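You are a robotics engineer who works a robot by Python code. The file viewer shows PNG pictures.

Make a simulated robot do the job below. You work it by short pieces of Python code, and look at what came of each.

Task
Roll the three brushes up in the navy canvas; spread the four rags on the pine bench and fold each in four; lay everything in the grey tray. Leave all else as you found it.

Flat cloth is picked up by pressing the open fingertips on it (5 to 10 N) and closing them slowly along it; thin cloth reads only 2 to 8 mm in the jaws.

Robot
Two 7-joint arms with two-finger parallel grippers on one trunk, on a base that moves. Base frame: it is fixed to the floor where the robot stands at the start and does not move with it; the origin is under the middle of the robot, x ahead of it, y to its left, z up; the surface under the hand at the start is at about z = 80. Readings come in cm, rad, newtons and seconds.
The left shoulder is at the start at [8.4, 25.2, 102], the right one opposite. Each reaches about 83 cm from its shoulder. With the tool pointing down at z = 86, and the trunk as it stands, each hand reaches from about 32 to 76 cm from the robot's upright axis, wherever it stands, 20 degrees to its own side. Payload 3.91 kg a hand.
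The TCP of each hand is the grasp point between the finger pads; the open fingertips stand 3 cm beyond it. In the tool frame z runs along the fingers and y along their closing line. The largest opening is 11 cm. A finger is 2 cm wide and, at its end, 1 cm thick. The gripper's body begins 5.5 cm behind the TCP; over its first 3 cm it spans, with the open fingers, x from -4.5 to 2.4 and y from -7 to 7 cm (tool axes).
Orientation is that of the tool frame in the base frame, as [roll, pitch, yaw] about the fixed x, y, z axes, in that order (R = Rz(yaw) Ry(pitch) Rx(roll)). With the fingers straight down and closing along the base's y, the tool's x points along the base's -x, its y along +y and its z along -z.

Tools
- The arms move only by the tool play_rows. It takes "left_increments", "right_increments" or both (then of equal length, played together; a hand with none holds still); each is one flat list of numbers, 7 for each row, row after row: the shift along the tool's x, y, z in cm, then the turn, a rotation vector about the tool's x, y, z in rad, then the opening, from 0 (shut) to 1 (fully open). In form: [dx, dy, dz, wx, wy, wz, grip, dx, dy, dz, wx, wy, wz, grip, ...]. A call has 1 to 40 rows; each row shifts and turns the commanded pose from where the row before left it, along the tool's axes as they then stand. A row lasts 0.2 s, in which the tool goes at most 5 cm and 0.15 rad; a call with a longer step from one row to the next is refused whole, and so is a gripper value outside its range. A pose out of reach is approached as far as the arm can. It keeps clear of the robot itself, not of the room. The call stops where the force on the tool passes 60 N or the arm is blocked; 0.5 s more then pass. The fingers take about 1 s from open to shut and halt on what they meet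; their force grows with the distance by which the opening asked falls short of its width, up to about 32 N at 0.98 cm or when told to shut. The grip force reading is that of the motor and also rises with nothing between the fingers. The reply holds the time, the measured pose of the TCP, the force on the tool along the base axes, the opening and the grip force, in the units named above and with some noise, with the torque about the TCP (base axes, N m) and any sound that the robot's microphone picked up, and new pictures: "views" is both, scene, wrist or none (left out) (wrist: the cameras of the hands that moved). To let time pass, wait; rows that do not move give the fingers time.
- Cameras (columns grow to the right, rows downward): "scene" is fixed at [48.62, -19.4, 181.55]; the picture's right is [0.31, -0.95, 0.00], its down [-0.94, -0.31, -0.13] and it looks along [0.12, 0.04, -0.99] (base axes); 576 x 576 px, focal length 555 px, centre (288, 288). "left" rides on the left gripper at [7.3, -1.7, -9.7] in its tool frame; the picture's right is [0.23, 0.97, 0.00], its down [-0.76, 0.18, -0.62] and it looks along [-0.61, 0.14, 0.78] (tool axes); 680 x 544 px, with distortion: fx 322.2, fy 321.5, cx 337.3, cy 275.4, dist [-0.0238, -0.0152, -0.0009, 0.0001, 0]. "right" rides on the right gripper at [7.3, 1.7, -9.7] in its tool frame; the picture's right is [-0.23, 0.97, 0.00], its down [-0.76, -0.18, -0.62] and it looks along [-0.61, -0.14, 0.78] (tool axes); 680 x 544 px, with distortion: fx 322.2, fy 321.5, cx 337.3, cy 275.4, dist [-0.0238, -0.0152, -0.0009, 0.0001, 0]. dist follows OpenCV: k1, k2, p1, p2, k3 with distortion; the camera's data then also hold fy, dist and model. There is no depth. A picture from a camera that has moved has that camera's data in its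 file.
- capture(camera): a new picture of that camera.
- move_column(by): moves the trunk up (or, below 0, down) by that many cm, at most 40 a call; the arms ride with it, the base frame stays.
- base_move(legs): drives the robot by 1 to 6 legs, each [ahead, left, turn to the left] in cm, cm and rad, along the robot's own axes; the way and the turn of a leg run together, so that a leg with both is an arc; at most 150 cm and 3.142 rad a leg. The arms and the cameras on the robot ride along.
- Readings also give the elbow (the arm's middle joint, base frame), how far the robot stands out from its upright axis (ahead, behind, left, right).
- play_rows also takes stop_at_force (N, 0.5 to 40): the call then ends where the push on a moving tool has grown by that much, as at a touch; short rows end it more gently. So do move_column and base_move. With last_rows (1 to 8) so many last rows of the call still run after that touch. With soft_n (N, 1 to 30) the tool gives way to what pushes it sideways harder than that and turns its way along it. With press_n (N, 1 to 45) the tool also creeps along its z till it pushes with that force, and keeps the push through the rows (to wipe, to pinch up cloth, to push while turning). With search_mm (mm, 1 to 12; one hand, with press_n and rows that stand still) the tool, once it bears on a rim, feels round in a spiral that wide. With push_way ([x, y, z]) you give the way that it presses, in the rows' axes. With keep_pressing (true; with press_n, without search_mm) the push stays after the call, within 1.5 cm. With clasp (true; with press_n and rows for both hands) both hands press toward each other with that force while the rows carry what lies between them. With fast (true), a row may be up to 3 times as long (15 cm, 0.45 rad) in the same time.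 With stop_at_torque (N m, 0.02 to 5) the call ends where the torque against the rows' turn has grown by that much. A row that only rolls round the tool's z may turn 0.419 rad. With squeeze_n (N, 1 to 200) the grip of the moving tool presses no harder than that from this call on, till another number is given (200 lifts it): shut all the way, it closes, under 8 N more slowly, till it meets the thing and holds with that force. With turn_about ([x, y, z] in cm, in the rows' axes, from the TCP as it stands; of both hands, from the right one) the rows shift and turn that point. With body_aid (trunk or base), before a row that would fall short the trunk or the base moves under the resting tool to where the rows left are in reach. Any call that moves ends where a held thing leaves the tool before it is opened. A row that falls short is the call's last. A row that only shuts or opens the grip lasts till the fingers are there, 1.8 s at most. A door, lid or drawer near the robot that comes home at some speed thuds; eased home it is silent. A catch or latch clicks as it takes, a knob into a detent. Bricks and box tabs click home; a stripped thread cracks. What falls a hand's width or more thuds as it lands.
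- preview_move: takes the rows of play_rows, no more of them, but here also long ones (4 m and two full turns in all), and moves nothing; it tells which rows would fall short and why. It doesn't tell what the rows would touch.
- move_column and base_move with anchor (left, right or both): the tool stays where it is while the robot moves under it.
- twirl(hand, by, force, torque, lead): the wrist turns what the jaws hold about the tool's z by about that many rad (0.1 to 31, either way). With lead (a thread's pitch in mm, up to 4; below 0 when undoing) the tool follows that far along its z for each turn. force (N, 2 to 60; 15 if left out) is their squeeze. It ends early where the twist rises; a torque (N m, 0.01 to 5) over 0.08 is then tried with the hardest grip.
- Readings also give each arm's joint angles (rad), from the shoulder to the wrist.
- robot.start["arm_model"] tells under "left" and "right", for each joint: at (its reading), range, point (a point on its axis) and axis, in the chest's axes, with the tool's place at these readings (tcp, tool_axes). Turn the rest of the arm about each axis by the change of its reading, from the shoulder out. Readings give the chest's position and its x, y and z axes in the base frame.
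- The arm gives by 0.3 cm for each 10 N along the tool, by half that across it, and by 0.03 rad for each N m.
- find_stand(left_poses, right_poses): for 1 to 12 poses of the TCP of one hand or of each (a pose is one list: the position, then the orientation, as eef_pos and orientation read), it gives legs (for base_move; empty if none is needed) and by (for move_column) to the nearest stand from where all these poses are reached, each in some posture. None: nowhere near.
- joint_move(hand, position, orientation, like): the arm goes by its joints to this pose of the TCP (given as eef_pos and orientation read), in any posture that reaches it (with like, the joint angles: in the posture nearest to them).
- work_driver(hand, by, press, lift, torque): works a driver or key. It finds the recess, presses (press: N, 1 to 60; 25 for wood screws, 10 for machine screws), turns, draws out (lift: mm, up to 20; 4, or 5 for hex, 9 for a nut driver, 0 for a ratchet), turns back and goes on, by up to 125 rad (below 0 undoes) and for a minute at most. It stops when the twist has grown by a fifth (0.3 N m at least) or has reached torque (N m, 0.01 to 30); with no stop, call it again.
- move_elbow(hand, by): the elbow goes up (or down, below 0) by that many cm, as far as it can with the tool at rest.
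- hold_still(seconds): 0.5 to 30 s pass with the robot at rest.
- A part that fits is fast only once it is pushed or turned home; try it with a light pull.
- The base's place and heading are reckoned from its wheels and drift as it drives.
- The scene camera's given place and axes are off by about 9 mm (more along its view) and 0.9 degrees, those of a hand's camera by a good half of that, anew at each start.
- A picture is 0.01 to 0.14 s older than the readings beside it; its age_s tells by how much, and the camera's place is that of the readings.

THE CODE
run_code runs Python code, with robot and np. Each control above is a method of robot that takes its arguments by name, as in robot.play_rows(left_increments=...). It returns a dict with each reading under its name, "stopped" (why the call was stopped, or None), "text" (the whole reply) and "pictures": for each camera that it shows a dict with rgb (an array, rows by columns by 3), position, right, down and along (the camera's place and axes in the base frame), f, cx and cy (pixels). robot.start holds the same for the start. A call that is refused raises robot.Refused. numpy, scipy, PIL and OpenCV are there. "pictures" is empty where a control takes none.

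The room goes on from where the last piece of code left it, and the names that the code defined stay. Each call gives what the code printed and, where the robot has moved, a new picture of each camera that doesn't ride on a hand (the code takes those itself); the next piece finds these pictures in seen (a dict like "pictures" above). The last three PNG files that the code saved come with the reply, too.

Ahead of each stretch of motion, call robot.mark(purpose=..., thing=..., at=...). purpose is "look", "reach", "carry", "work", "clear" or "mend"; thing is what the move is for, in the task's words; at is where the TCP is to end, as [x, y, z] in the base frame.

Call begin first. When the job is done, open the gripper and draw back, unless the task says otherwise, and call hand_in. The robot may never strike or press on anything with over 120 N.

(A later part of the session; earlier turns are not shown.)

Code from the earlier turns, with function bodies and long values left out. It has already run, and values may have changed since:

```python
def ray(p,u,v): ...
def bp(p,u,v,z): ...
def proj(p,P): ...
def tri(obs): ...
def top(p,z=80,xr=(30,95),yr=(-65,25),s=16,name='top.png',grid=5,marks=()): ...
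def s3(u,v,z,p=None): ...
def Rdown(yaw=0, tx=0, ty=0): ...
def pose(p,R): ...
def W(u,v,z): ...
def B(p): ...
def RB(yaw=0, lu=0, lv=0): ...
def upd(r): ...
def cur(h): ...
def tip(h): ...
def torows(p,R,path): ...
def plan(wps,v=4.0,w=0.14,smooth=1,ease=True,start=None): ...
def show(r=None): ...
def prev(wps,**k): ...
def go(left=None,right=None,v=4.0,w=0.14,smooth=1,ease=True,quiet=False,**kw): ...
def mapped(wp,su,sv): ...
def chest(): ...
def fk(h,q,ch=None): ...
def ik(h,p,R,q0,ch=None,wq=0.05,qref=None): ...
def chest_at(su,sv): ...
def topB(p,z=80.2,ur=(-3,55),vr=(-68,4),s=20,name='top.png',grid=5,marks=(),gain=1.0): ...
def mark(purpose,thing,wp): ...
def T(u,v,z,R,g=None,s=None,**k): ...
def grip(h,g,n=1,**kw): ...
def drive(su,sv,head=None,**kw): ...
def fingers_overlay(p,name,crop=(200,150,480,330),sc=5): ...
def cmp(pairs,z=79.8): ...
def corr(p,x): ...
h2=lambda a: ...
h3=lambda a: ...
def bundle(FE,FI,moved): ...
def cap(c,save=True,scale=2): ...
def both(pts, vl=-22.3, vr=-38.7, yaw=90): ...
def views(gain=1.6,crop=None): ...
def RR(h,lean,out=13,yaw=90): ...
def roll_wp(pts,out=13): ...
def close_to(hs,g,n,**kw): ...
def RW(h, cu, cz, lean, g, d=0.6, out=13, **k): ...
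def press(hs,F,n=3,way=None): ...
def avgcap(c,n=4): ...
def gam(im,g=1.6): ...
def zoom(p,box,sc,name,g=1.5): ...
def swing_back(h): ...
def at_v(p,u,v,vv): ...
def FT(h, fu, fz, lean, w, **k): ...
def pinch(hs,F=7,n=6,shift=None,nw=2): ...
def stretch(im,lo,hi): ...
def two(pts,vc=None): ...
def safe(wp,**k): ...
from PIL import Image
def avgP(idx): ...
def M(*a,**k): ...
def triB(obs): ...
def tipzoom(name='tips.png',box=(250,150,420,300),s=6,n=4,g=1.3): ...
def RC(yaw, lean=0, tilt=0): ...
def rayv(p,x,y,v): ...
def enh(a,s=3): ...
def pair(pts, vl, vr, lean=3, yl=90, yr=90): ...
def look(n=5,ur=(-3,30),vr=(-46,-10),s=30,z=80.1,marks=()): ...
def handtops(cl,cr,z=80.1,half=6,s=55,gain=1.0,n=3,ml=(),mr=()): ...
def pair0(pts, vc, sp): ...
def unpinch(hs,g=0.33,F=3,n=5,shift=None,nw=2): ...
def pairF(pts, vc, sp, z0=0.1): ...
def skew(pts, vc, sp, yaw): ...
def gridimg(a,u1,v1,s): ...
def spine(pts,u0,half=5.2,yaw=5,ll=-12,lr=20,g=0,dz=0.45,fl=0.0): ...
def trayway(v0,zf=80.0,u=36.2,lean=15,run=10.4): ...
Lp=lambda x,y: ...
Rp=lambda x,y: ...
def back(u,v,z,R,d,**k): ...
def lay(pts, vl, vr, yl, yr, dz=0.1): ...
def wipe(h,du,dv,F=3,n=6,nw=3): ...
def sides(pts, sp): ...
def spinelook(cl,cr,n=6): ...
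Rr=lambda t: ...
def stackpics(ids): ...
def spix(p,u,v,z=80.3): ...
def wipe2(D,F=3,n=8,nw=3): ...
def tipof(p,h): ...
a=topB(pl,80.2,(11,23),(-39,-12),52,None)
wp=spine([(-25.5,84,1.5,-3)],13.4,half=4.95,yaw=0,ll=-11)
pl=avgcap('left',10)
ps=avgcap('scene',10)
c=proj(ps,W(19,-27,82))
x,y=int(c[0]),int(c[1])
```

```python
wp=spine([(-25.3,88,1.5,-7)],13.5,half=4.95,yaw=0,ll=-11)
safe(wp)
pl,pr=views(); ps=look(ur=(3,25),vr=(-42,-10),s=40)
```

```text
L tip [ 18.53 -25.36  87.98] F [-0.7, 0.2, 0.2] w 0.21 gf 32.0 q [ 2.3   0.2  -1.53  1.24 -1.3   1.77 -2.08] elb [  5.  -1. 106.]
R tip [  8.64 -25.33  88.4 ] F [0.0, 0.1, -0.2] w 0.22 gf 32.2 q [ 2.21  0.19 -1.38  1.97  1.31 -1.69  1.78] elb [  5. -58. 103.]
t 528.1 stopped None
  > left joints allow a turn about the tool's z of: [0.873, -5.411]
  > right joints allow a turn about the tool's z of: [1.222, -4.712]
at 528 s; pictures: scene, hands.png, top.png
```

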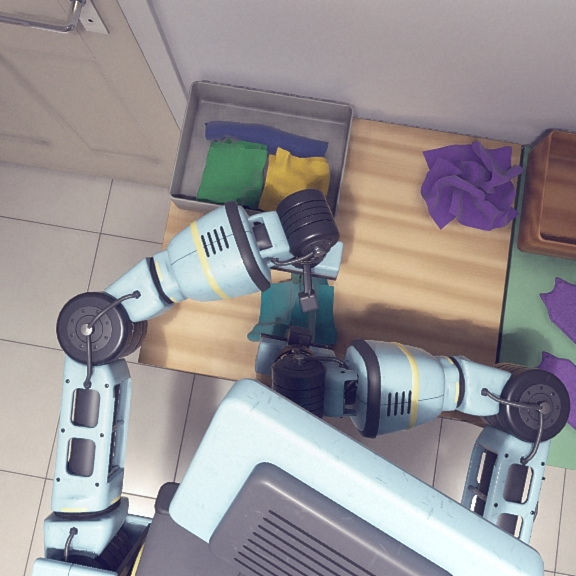

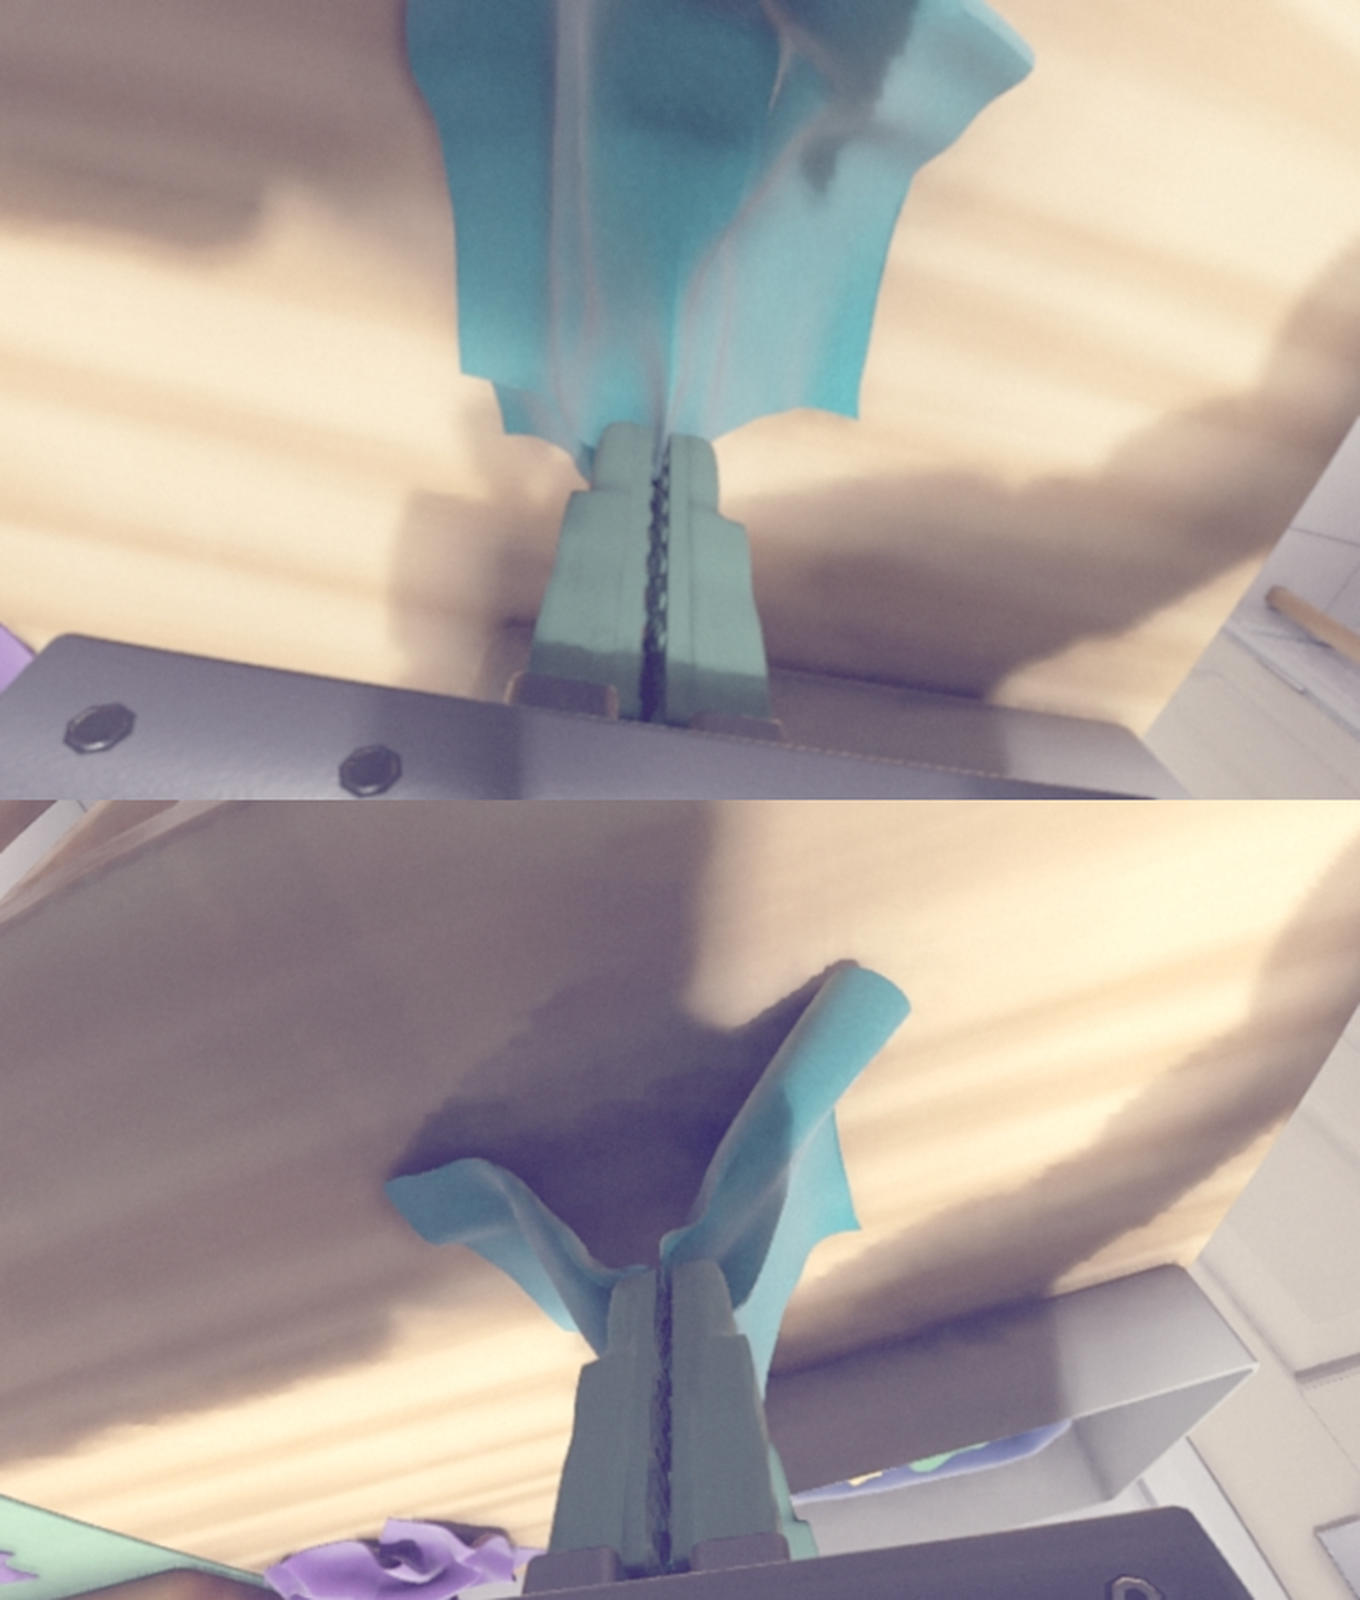

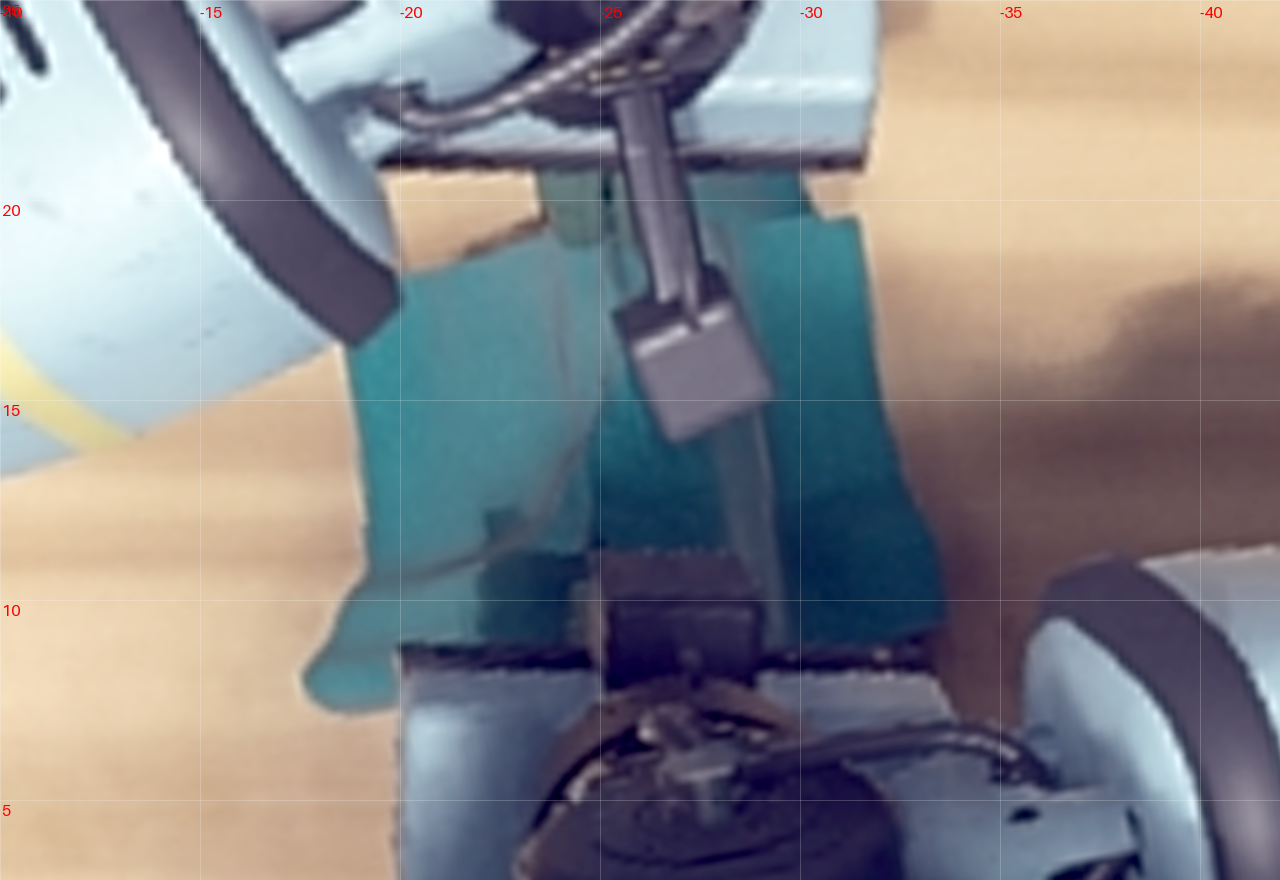

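```python
wp=spine([(-22,92.8,2,-17)],13.8,half=4.95,yaw=-1,ll=-11)
safe(wp)
pl,pr=views()
```

```text
L tip [ 18.66 -22.08  92.83] F [-0.5, 0.3, 0.2] w 0.21 gf 31.8 q [ 2.43  0.27 -1.57  1.25 -1.21  1.81 -2.14] elb [  4.   2. 110.]
R tip [  8.76 -21.84  93.23] F [0.1, -0.1, -0.1] w 0.22 gf 32.2 q [ 2.23  0.16 -1.27  1.94  1.32 -1.63  1.8 ] elb [  5. -57. 104.]
t 529.7 stopped None
  > left joints allow a turn about the tool's z of: [0.873, -5.585]
  > right joints allow a turn about the tool's z of: [1.222, -4.712]
at 530 s; pictures: scene, hands.png
```

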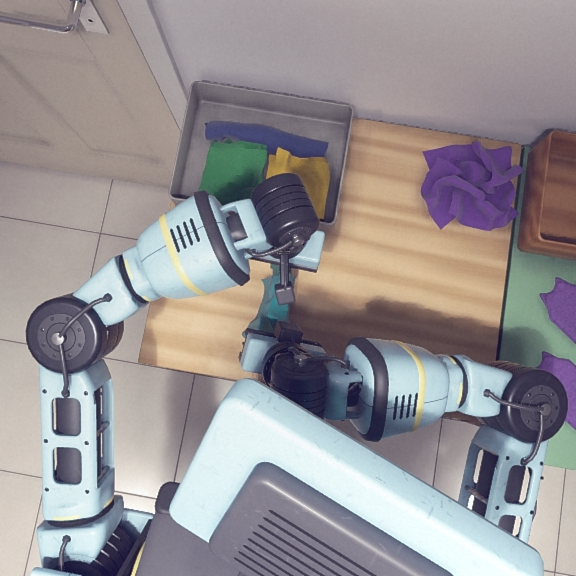

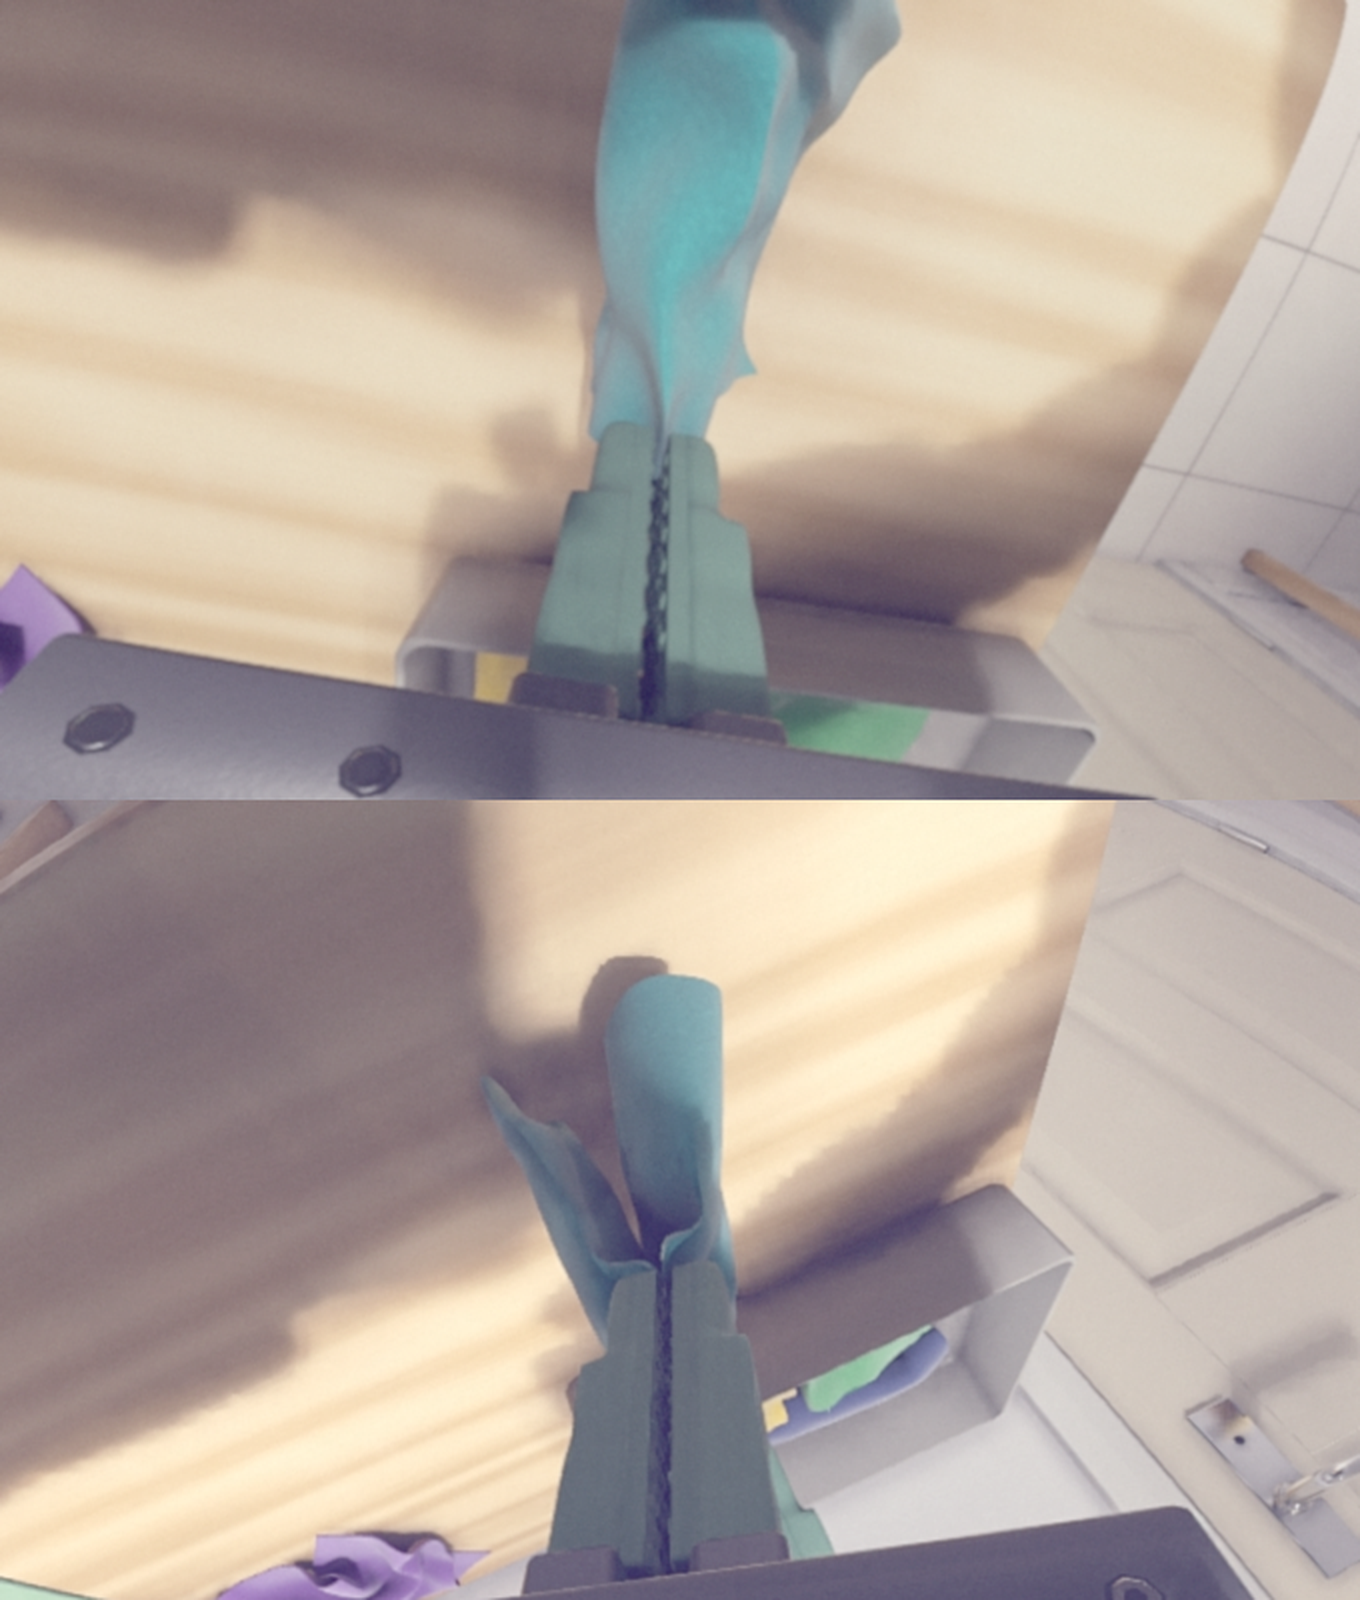

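```python
for z in (80.1,81,82): print(z,'lead near',B(bp(pr,242,138,z)),'trail near',B(bp(pr,335,88,z)),'lead far',B(bp(pl,296,218,z)),'trail far',B(bp(pl,378,187,z)))
print(triB([(pl,378,187),(pr,367,232)]))
t=-28
wp=spine([(-23.5,91.2,1.5,t),(-27.5,89.3,2,t),(-32,86.2,2,t),(-35.3,83,1.5,t),(-36.8,81.6,1,t)],13.8,half=4.95,yaw=-1,ll=-11)
print(prev(wp))
```

```text
80.1 lead near [  9.51 -24.26  80.1 ] trail near [  9.04 -16.93  80.1 ] lead far [ 22.54 -23.74  80.1 ] trail far [ 18.71 -17.69  80.1 ]
81 lead near [  9.01 -24.19  81.  ] trail near [  8.56 -17.16  81.  ] lead far [ 22.24 -23.73  81.  ] trail far [ 18.55 -17.88  81.  ]
82 lead near [  8.45 -24.1   82.  ] trail near [  8.02 -17.4   82.  ] lead far [ 21.91 -23.7   82.  ] trail far [ 18.36 -18.09  82.  ]
(array([ 17.62, -18.77,  86.01]), [0.17, 0.17])
every row is in reach
at 531 s; pictures: scene
```

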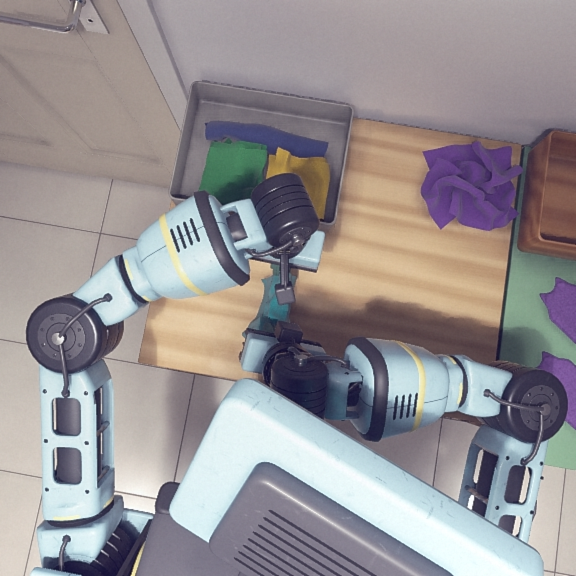

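```python
wp=spine([(-23.5,91.3,1.5,t),(-27.5,89.5,2,t),(-30.5,87.4,2,t)],13.8,half=4.95,yaw=-1,ll=-11)
safe(wp)
pl,pr=views()
```

```text
L tip [ 18.8  -30.57  87.43] F [-0.9, 0.3, 0.4] w 0.21 gf 31.8 q [ 2.33  0.04 -1.59  1.08 -1.25  1.73 -2.1 ] elb [  5.  -6. 107.]
R tip [  8.8  -30.46  87.9 ] F [0.2, 0.0, 0.1] w 0.22 gf 32.2 q [ 2.02  0.55 -1.24  2.25  1.2  -1.42  1.77] elb [  2. -70.  98.]
t 533.5 stopped None
  > left joints allow a turn about the tool's z of: [0.873, -5.411]
  > right joints allow a turn about the tool's z of: [1.571, -4.887]
at 533 s; pictures: scene, hands.png
```

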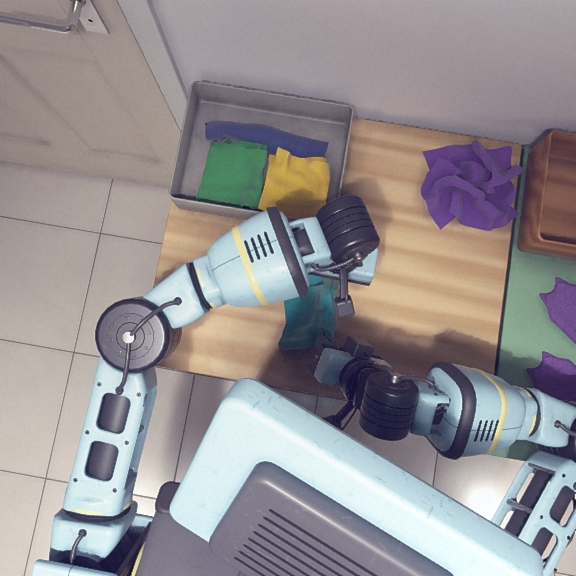

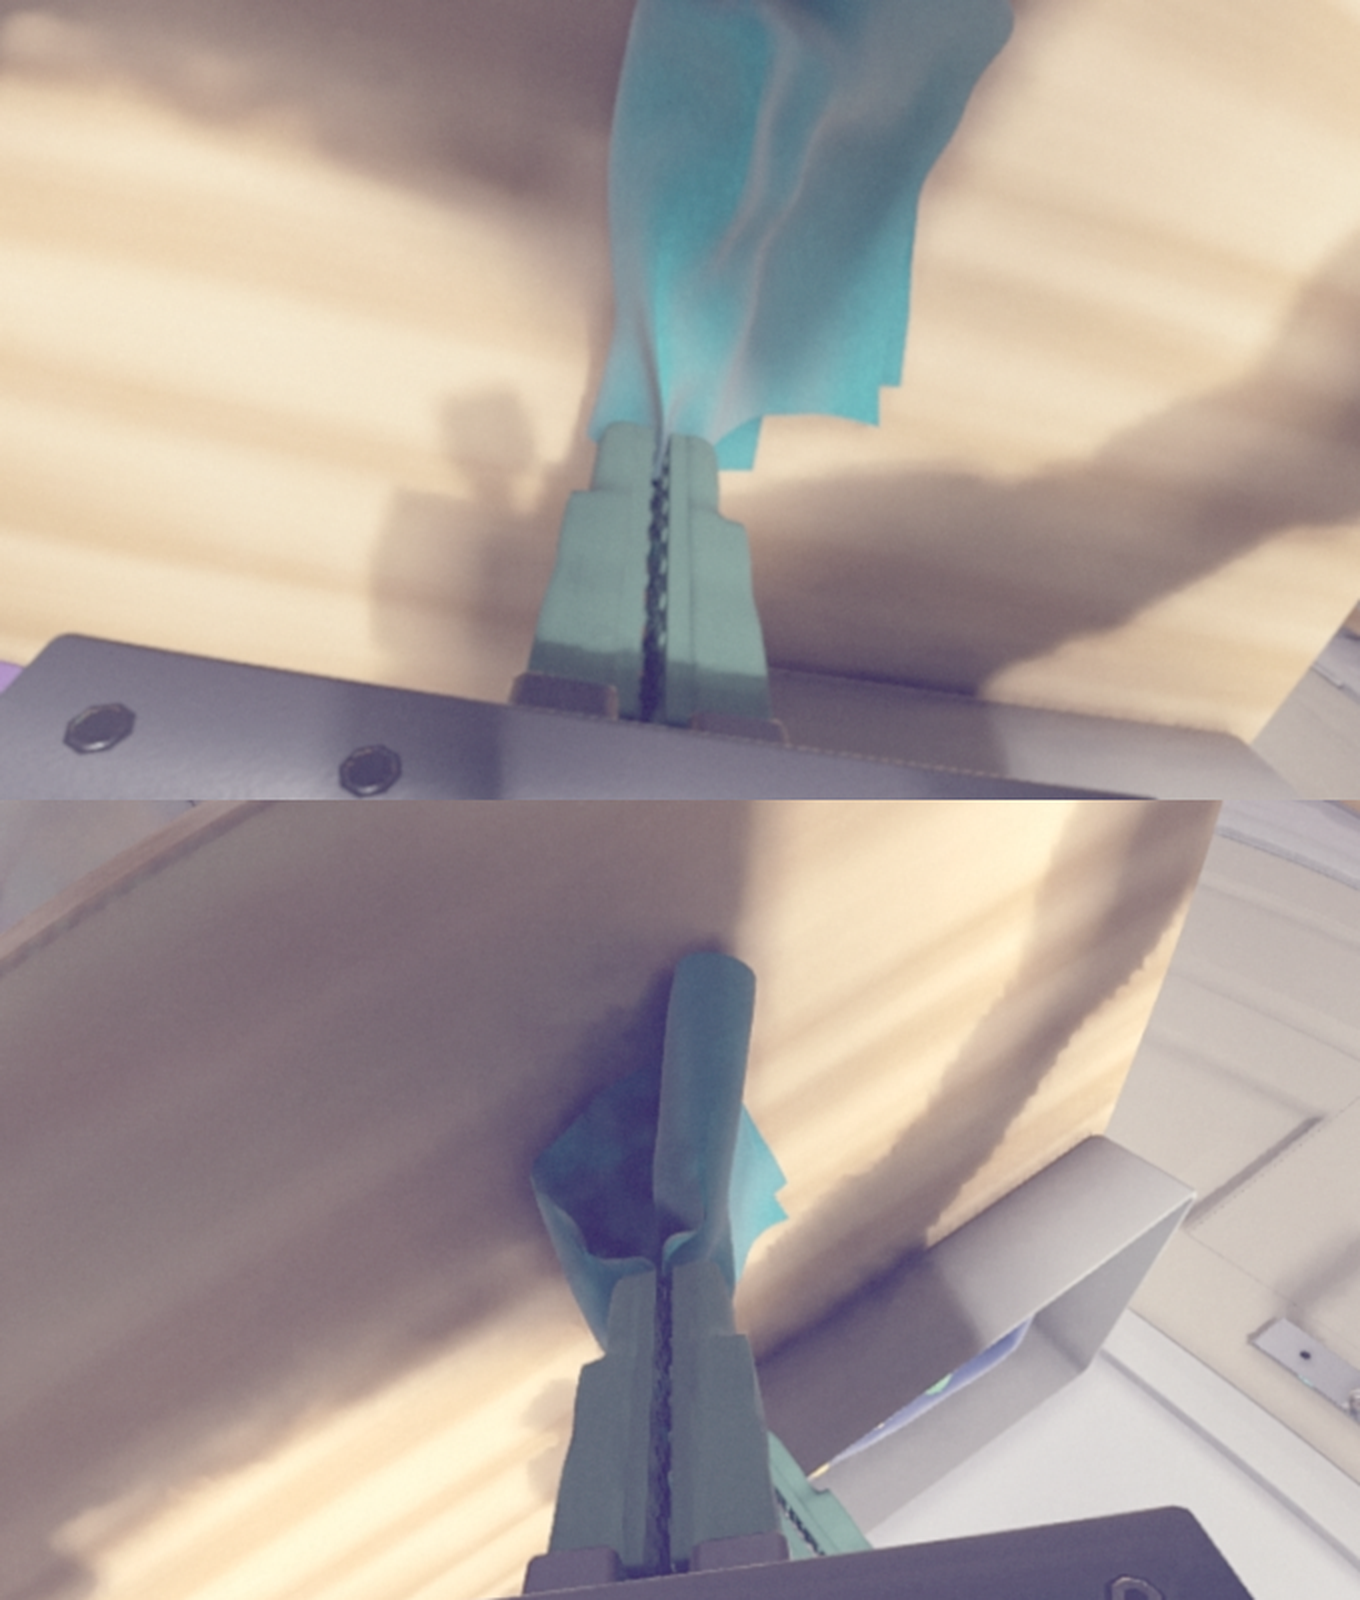

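```python
wp=spine([(-32.3,86,2,t),(-35.3,83,1.5,t),(-36.8,81.6,1,t)],13.8,half=4.95,yaw=-1,ll=-11)
safe(wp)
pl,pr=views(); look(ur=(0,28),vr=(-44,-14))
```

```text
L tip [ 18.81 -36.87  81.58] F [-1.1, 0.7, 0.7] w 0.21 gf 31.8 q [ 2.24 -0.16 -1.64  0.86 -1.32  1.66 -2.14] elb [  4. -13. 103.]
R tip [  8.93 -36.7   82.  ] F [0.2, 0.2, 0.4] w 0.22 gf 32.2 q [ 1.87  0.79 -1.29  2.35  1.1  -1.29  1.65] elb [ -3. -76.  95.]
t 535.9 stopped None
  > left joints allow a turn about the tool's z of: [0.873, -4.014]
  > right joints allow a turn about the tool's z of: [1.745, -5.236]
at 536 s; pictures: scene, hands.png, top.png
```

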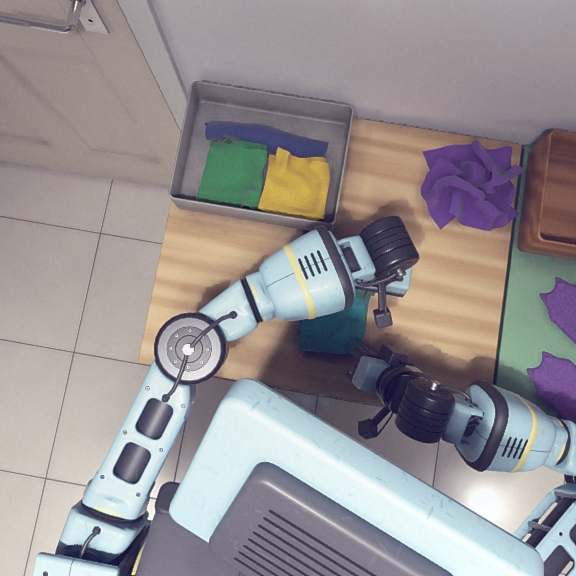

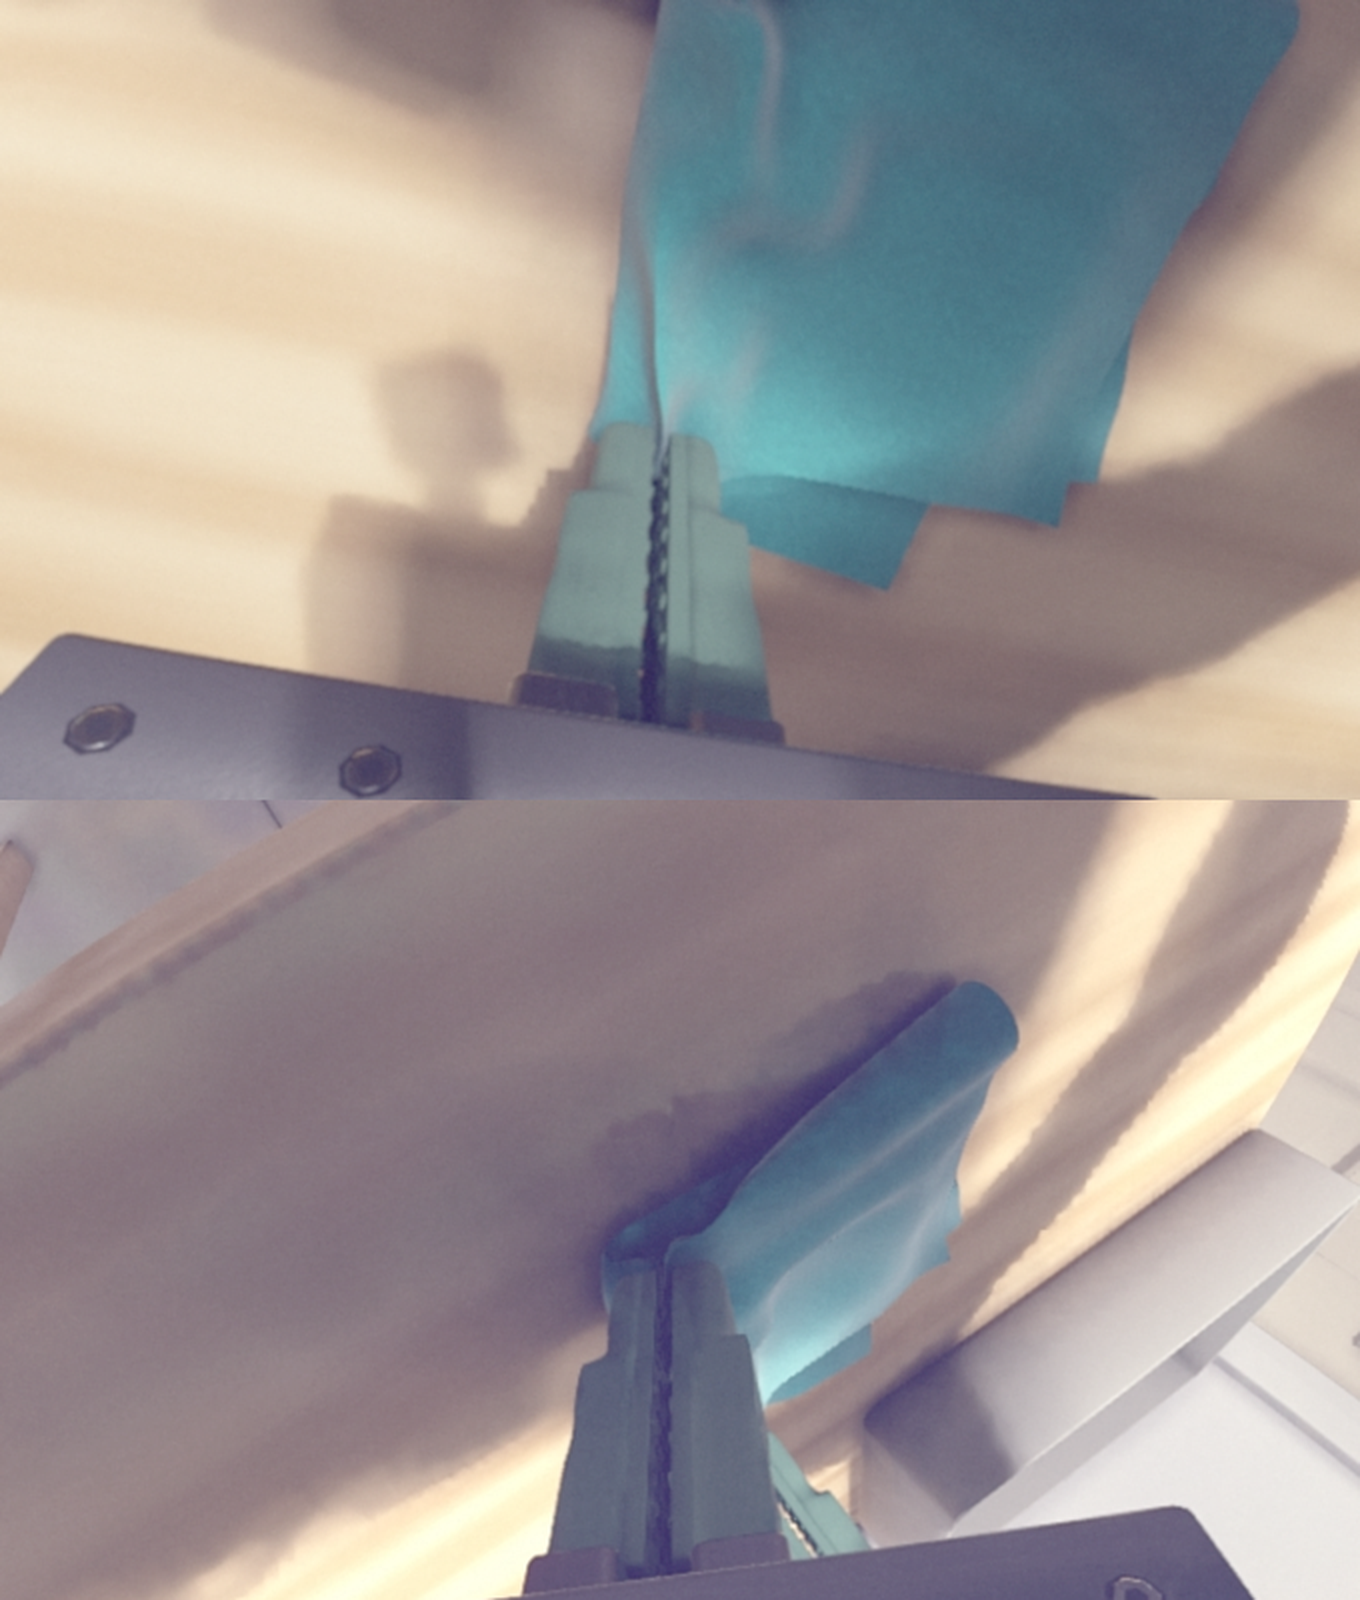

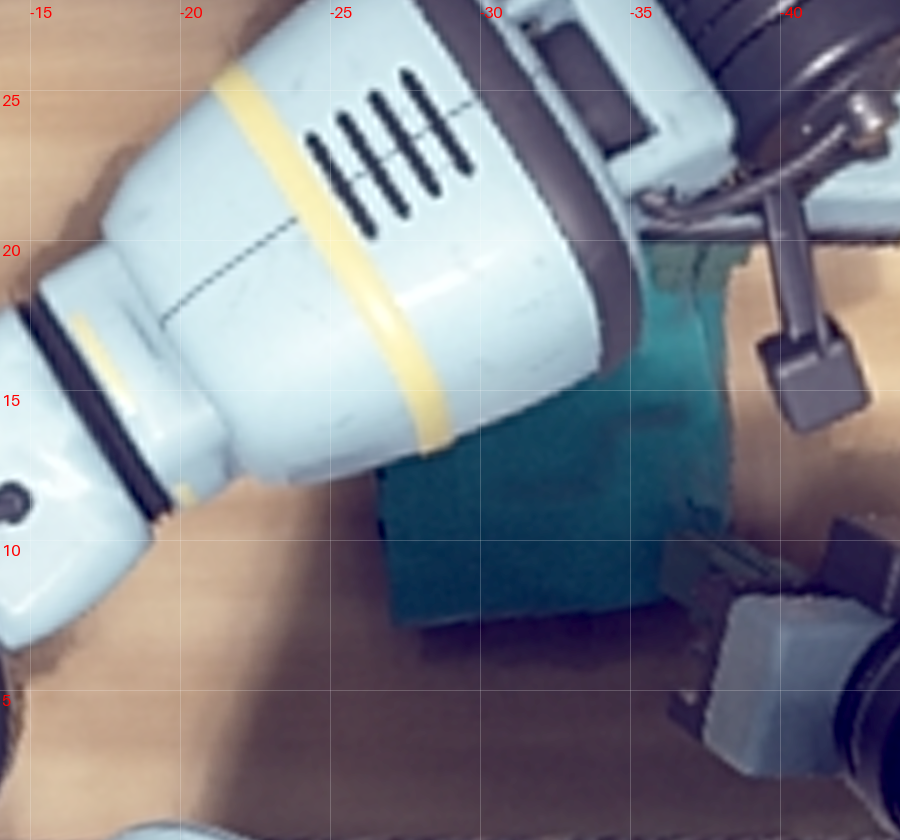

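```python
pl=avgcap('left',8); pr=avgcap('right',8)
a=topB(pl,80.3,(9,24),(-41,-23),64,None)
Image.fromarray(gridimg(a,24,-23,64)).save('z.png')
enh(pr['rgb'][60:330,270:540],4.5).save('a.png')
for v in (-38,-39,-40):
    print(v,prev(spine([(v,81.4,1,t)],13.8,half=4.95,yaw=-1,ll=-11))[:200])
```

```text
-38 every row is in reach
-39 every row is in reach
-40 left hand would fall short: row 4, 5 (row 4: the arm would meet the robot's body; short by 0.6 cm and 0.0 rad; no clear posture reaches the last pose from here; it does with the base 0.0 cm ahead and
at 536 s; pictures: scene, z.png, a.png
```

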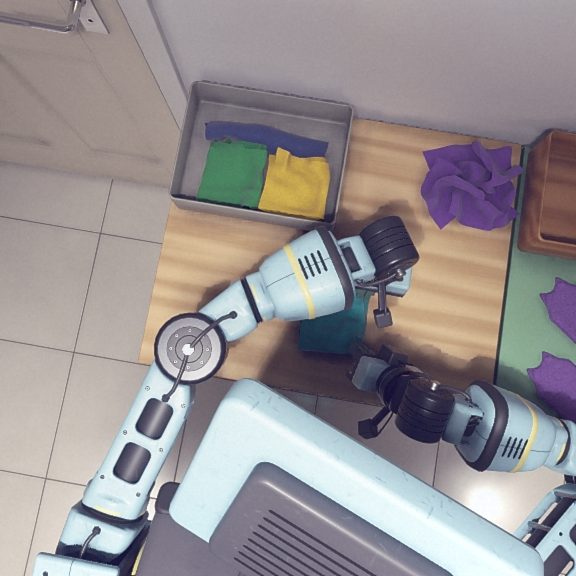

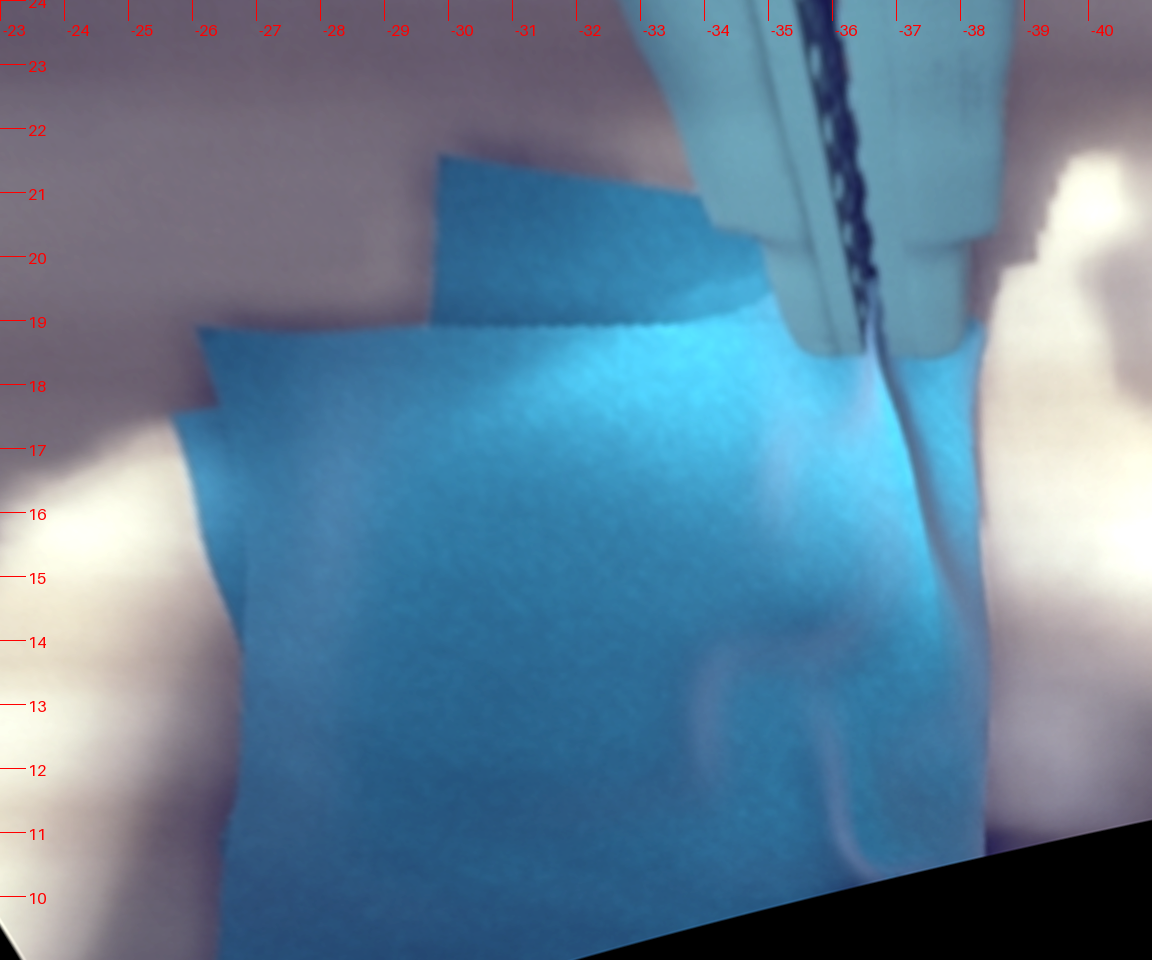

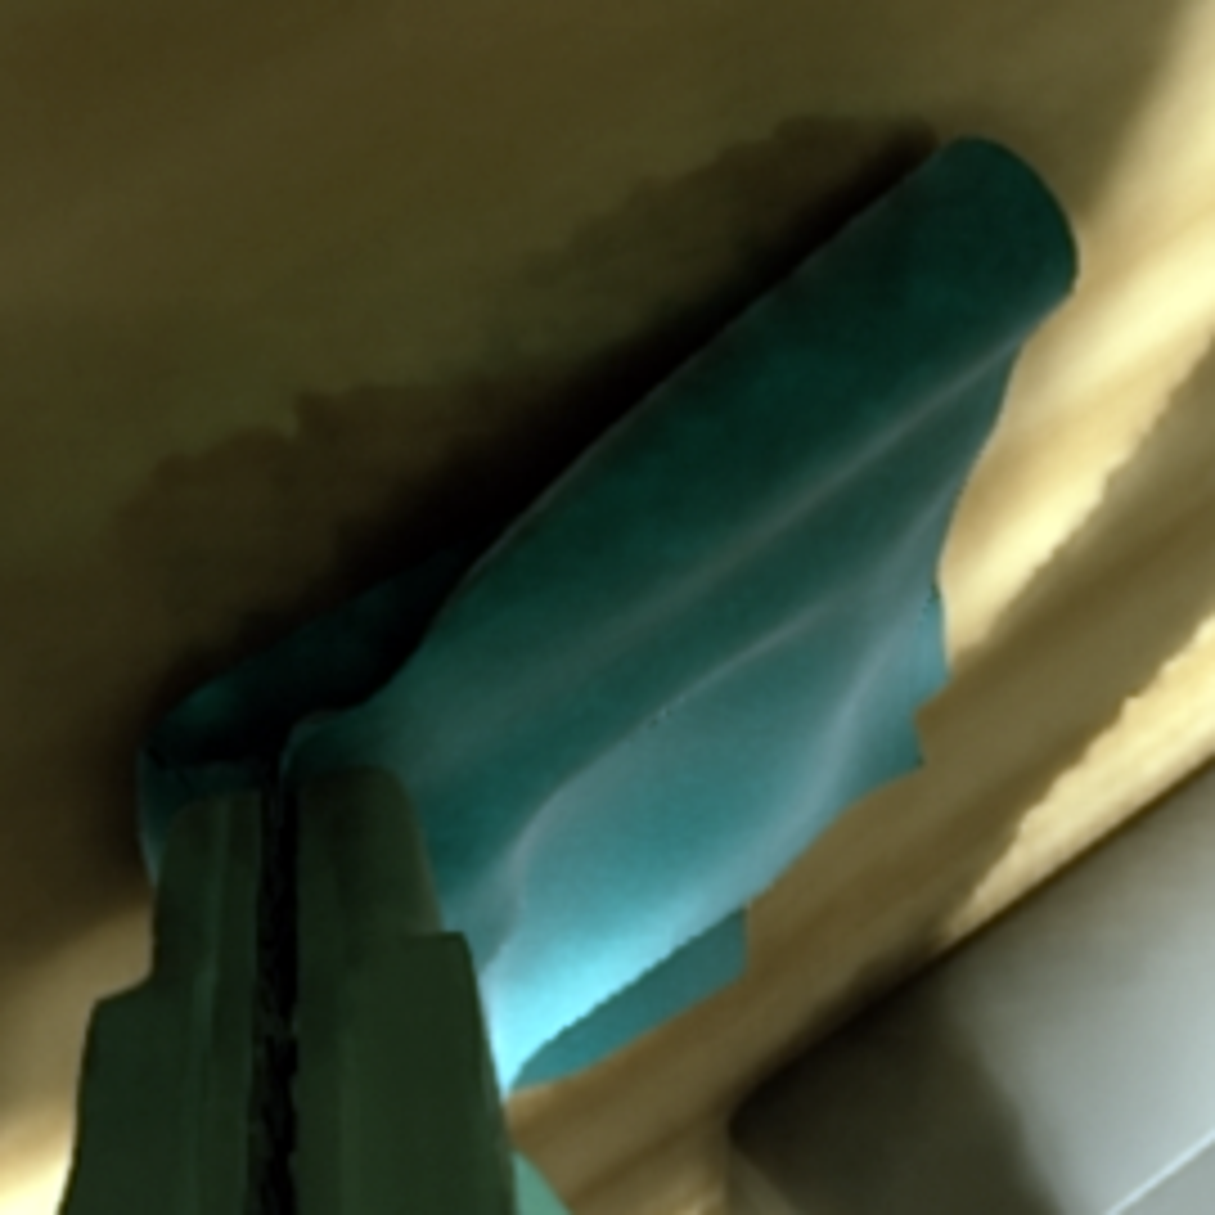

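```python
wp=spine([(-38.7,81.3,0.8,t)],13.9,half=4.95,yaw=-5,ll=-10)
safe(wp)
pl=avgcap('left',8); pr=avgcap('right',8)
a=topB(pl,80.3,(9,24),(-43,-25),64,None)
Image.fromarray(gridimg(a,24,-25,64)).save('z.png')
enh(pr['rgb'][60:330,270:540],4.5).save('a.png')
```

```text
L tip [ 18.79 -39.15  81.34] F [-1.1, 0.6, 0.5] w 0.21 gf 32.0 q [ 2.16 -0.25 -1.47  0.75 -1.52  1.74 -2.22] elb [  3. -15. 101.]
R tip [  8.92 -38.28  81.77] F [0.4, -0.2, 0.2] w 0.22 gf 32.5 q [ 1.85  0.83 -1.28  2.38  1.08 -1.29  1.69] elb [ -4. -77.  94.]
t 537.9 stopped None
  > left joints allow a turn about the tool's z of: [0.698, -2.793]
  > right joints allow a turn about the tool's z of: [1.745, -5.236]
at 538 s; pictures: scene, z.png, a.png
```

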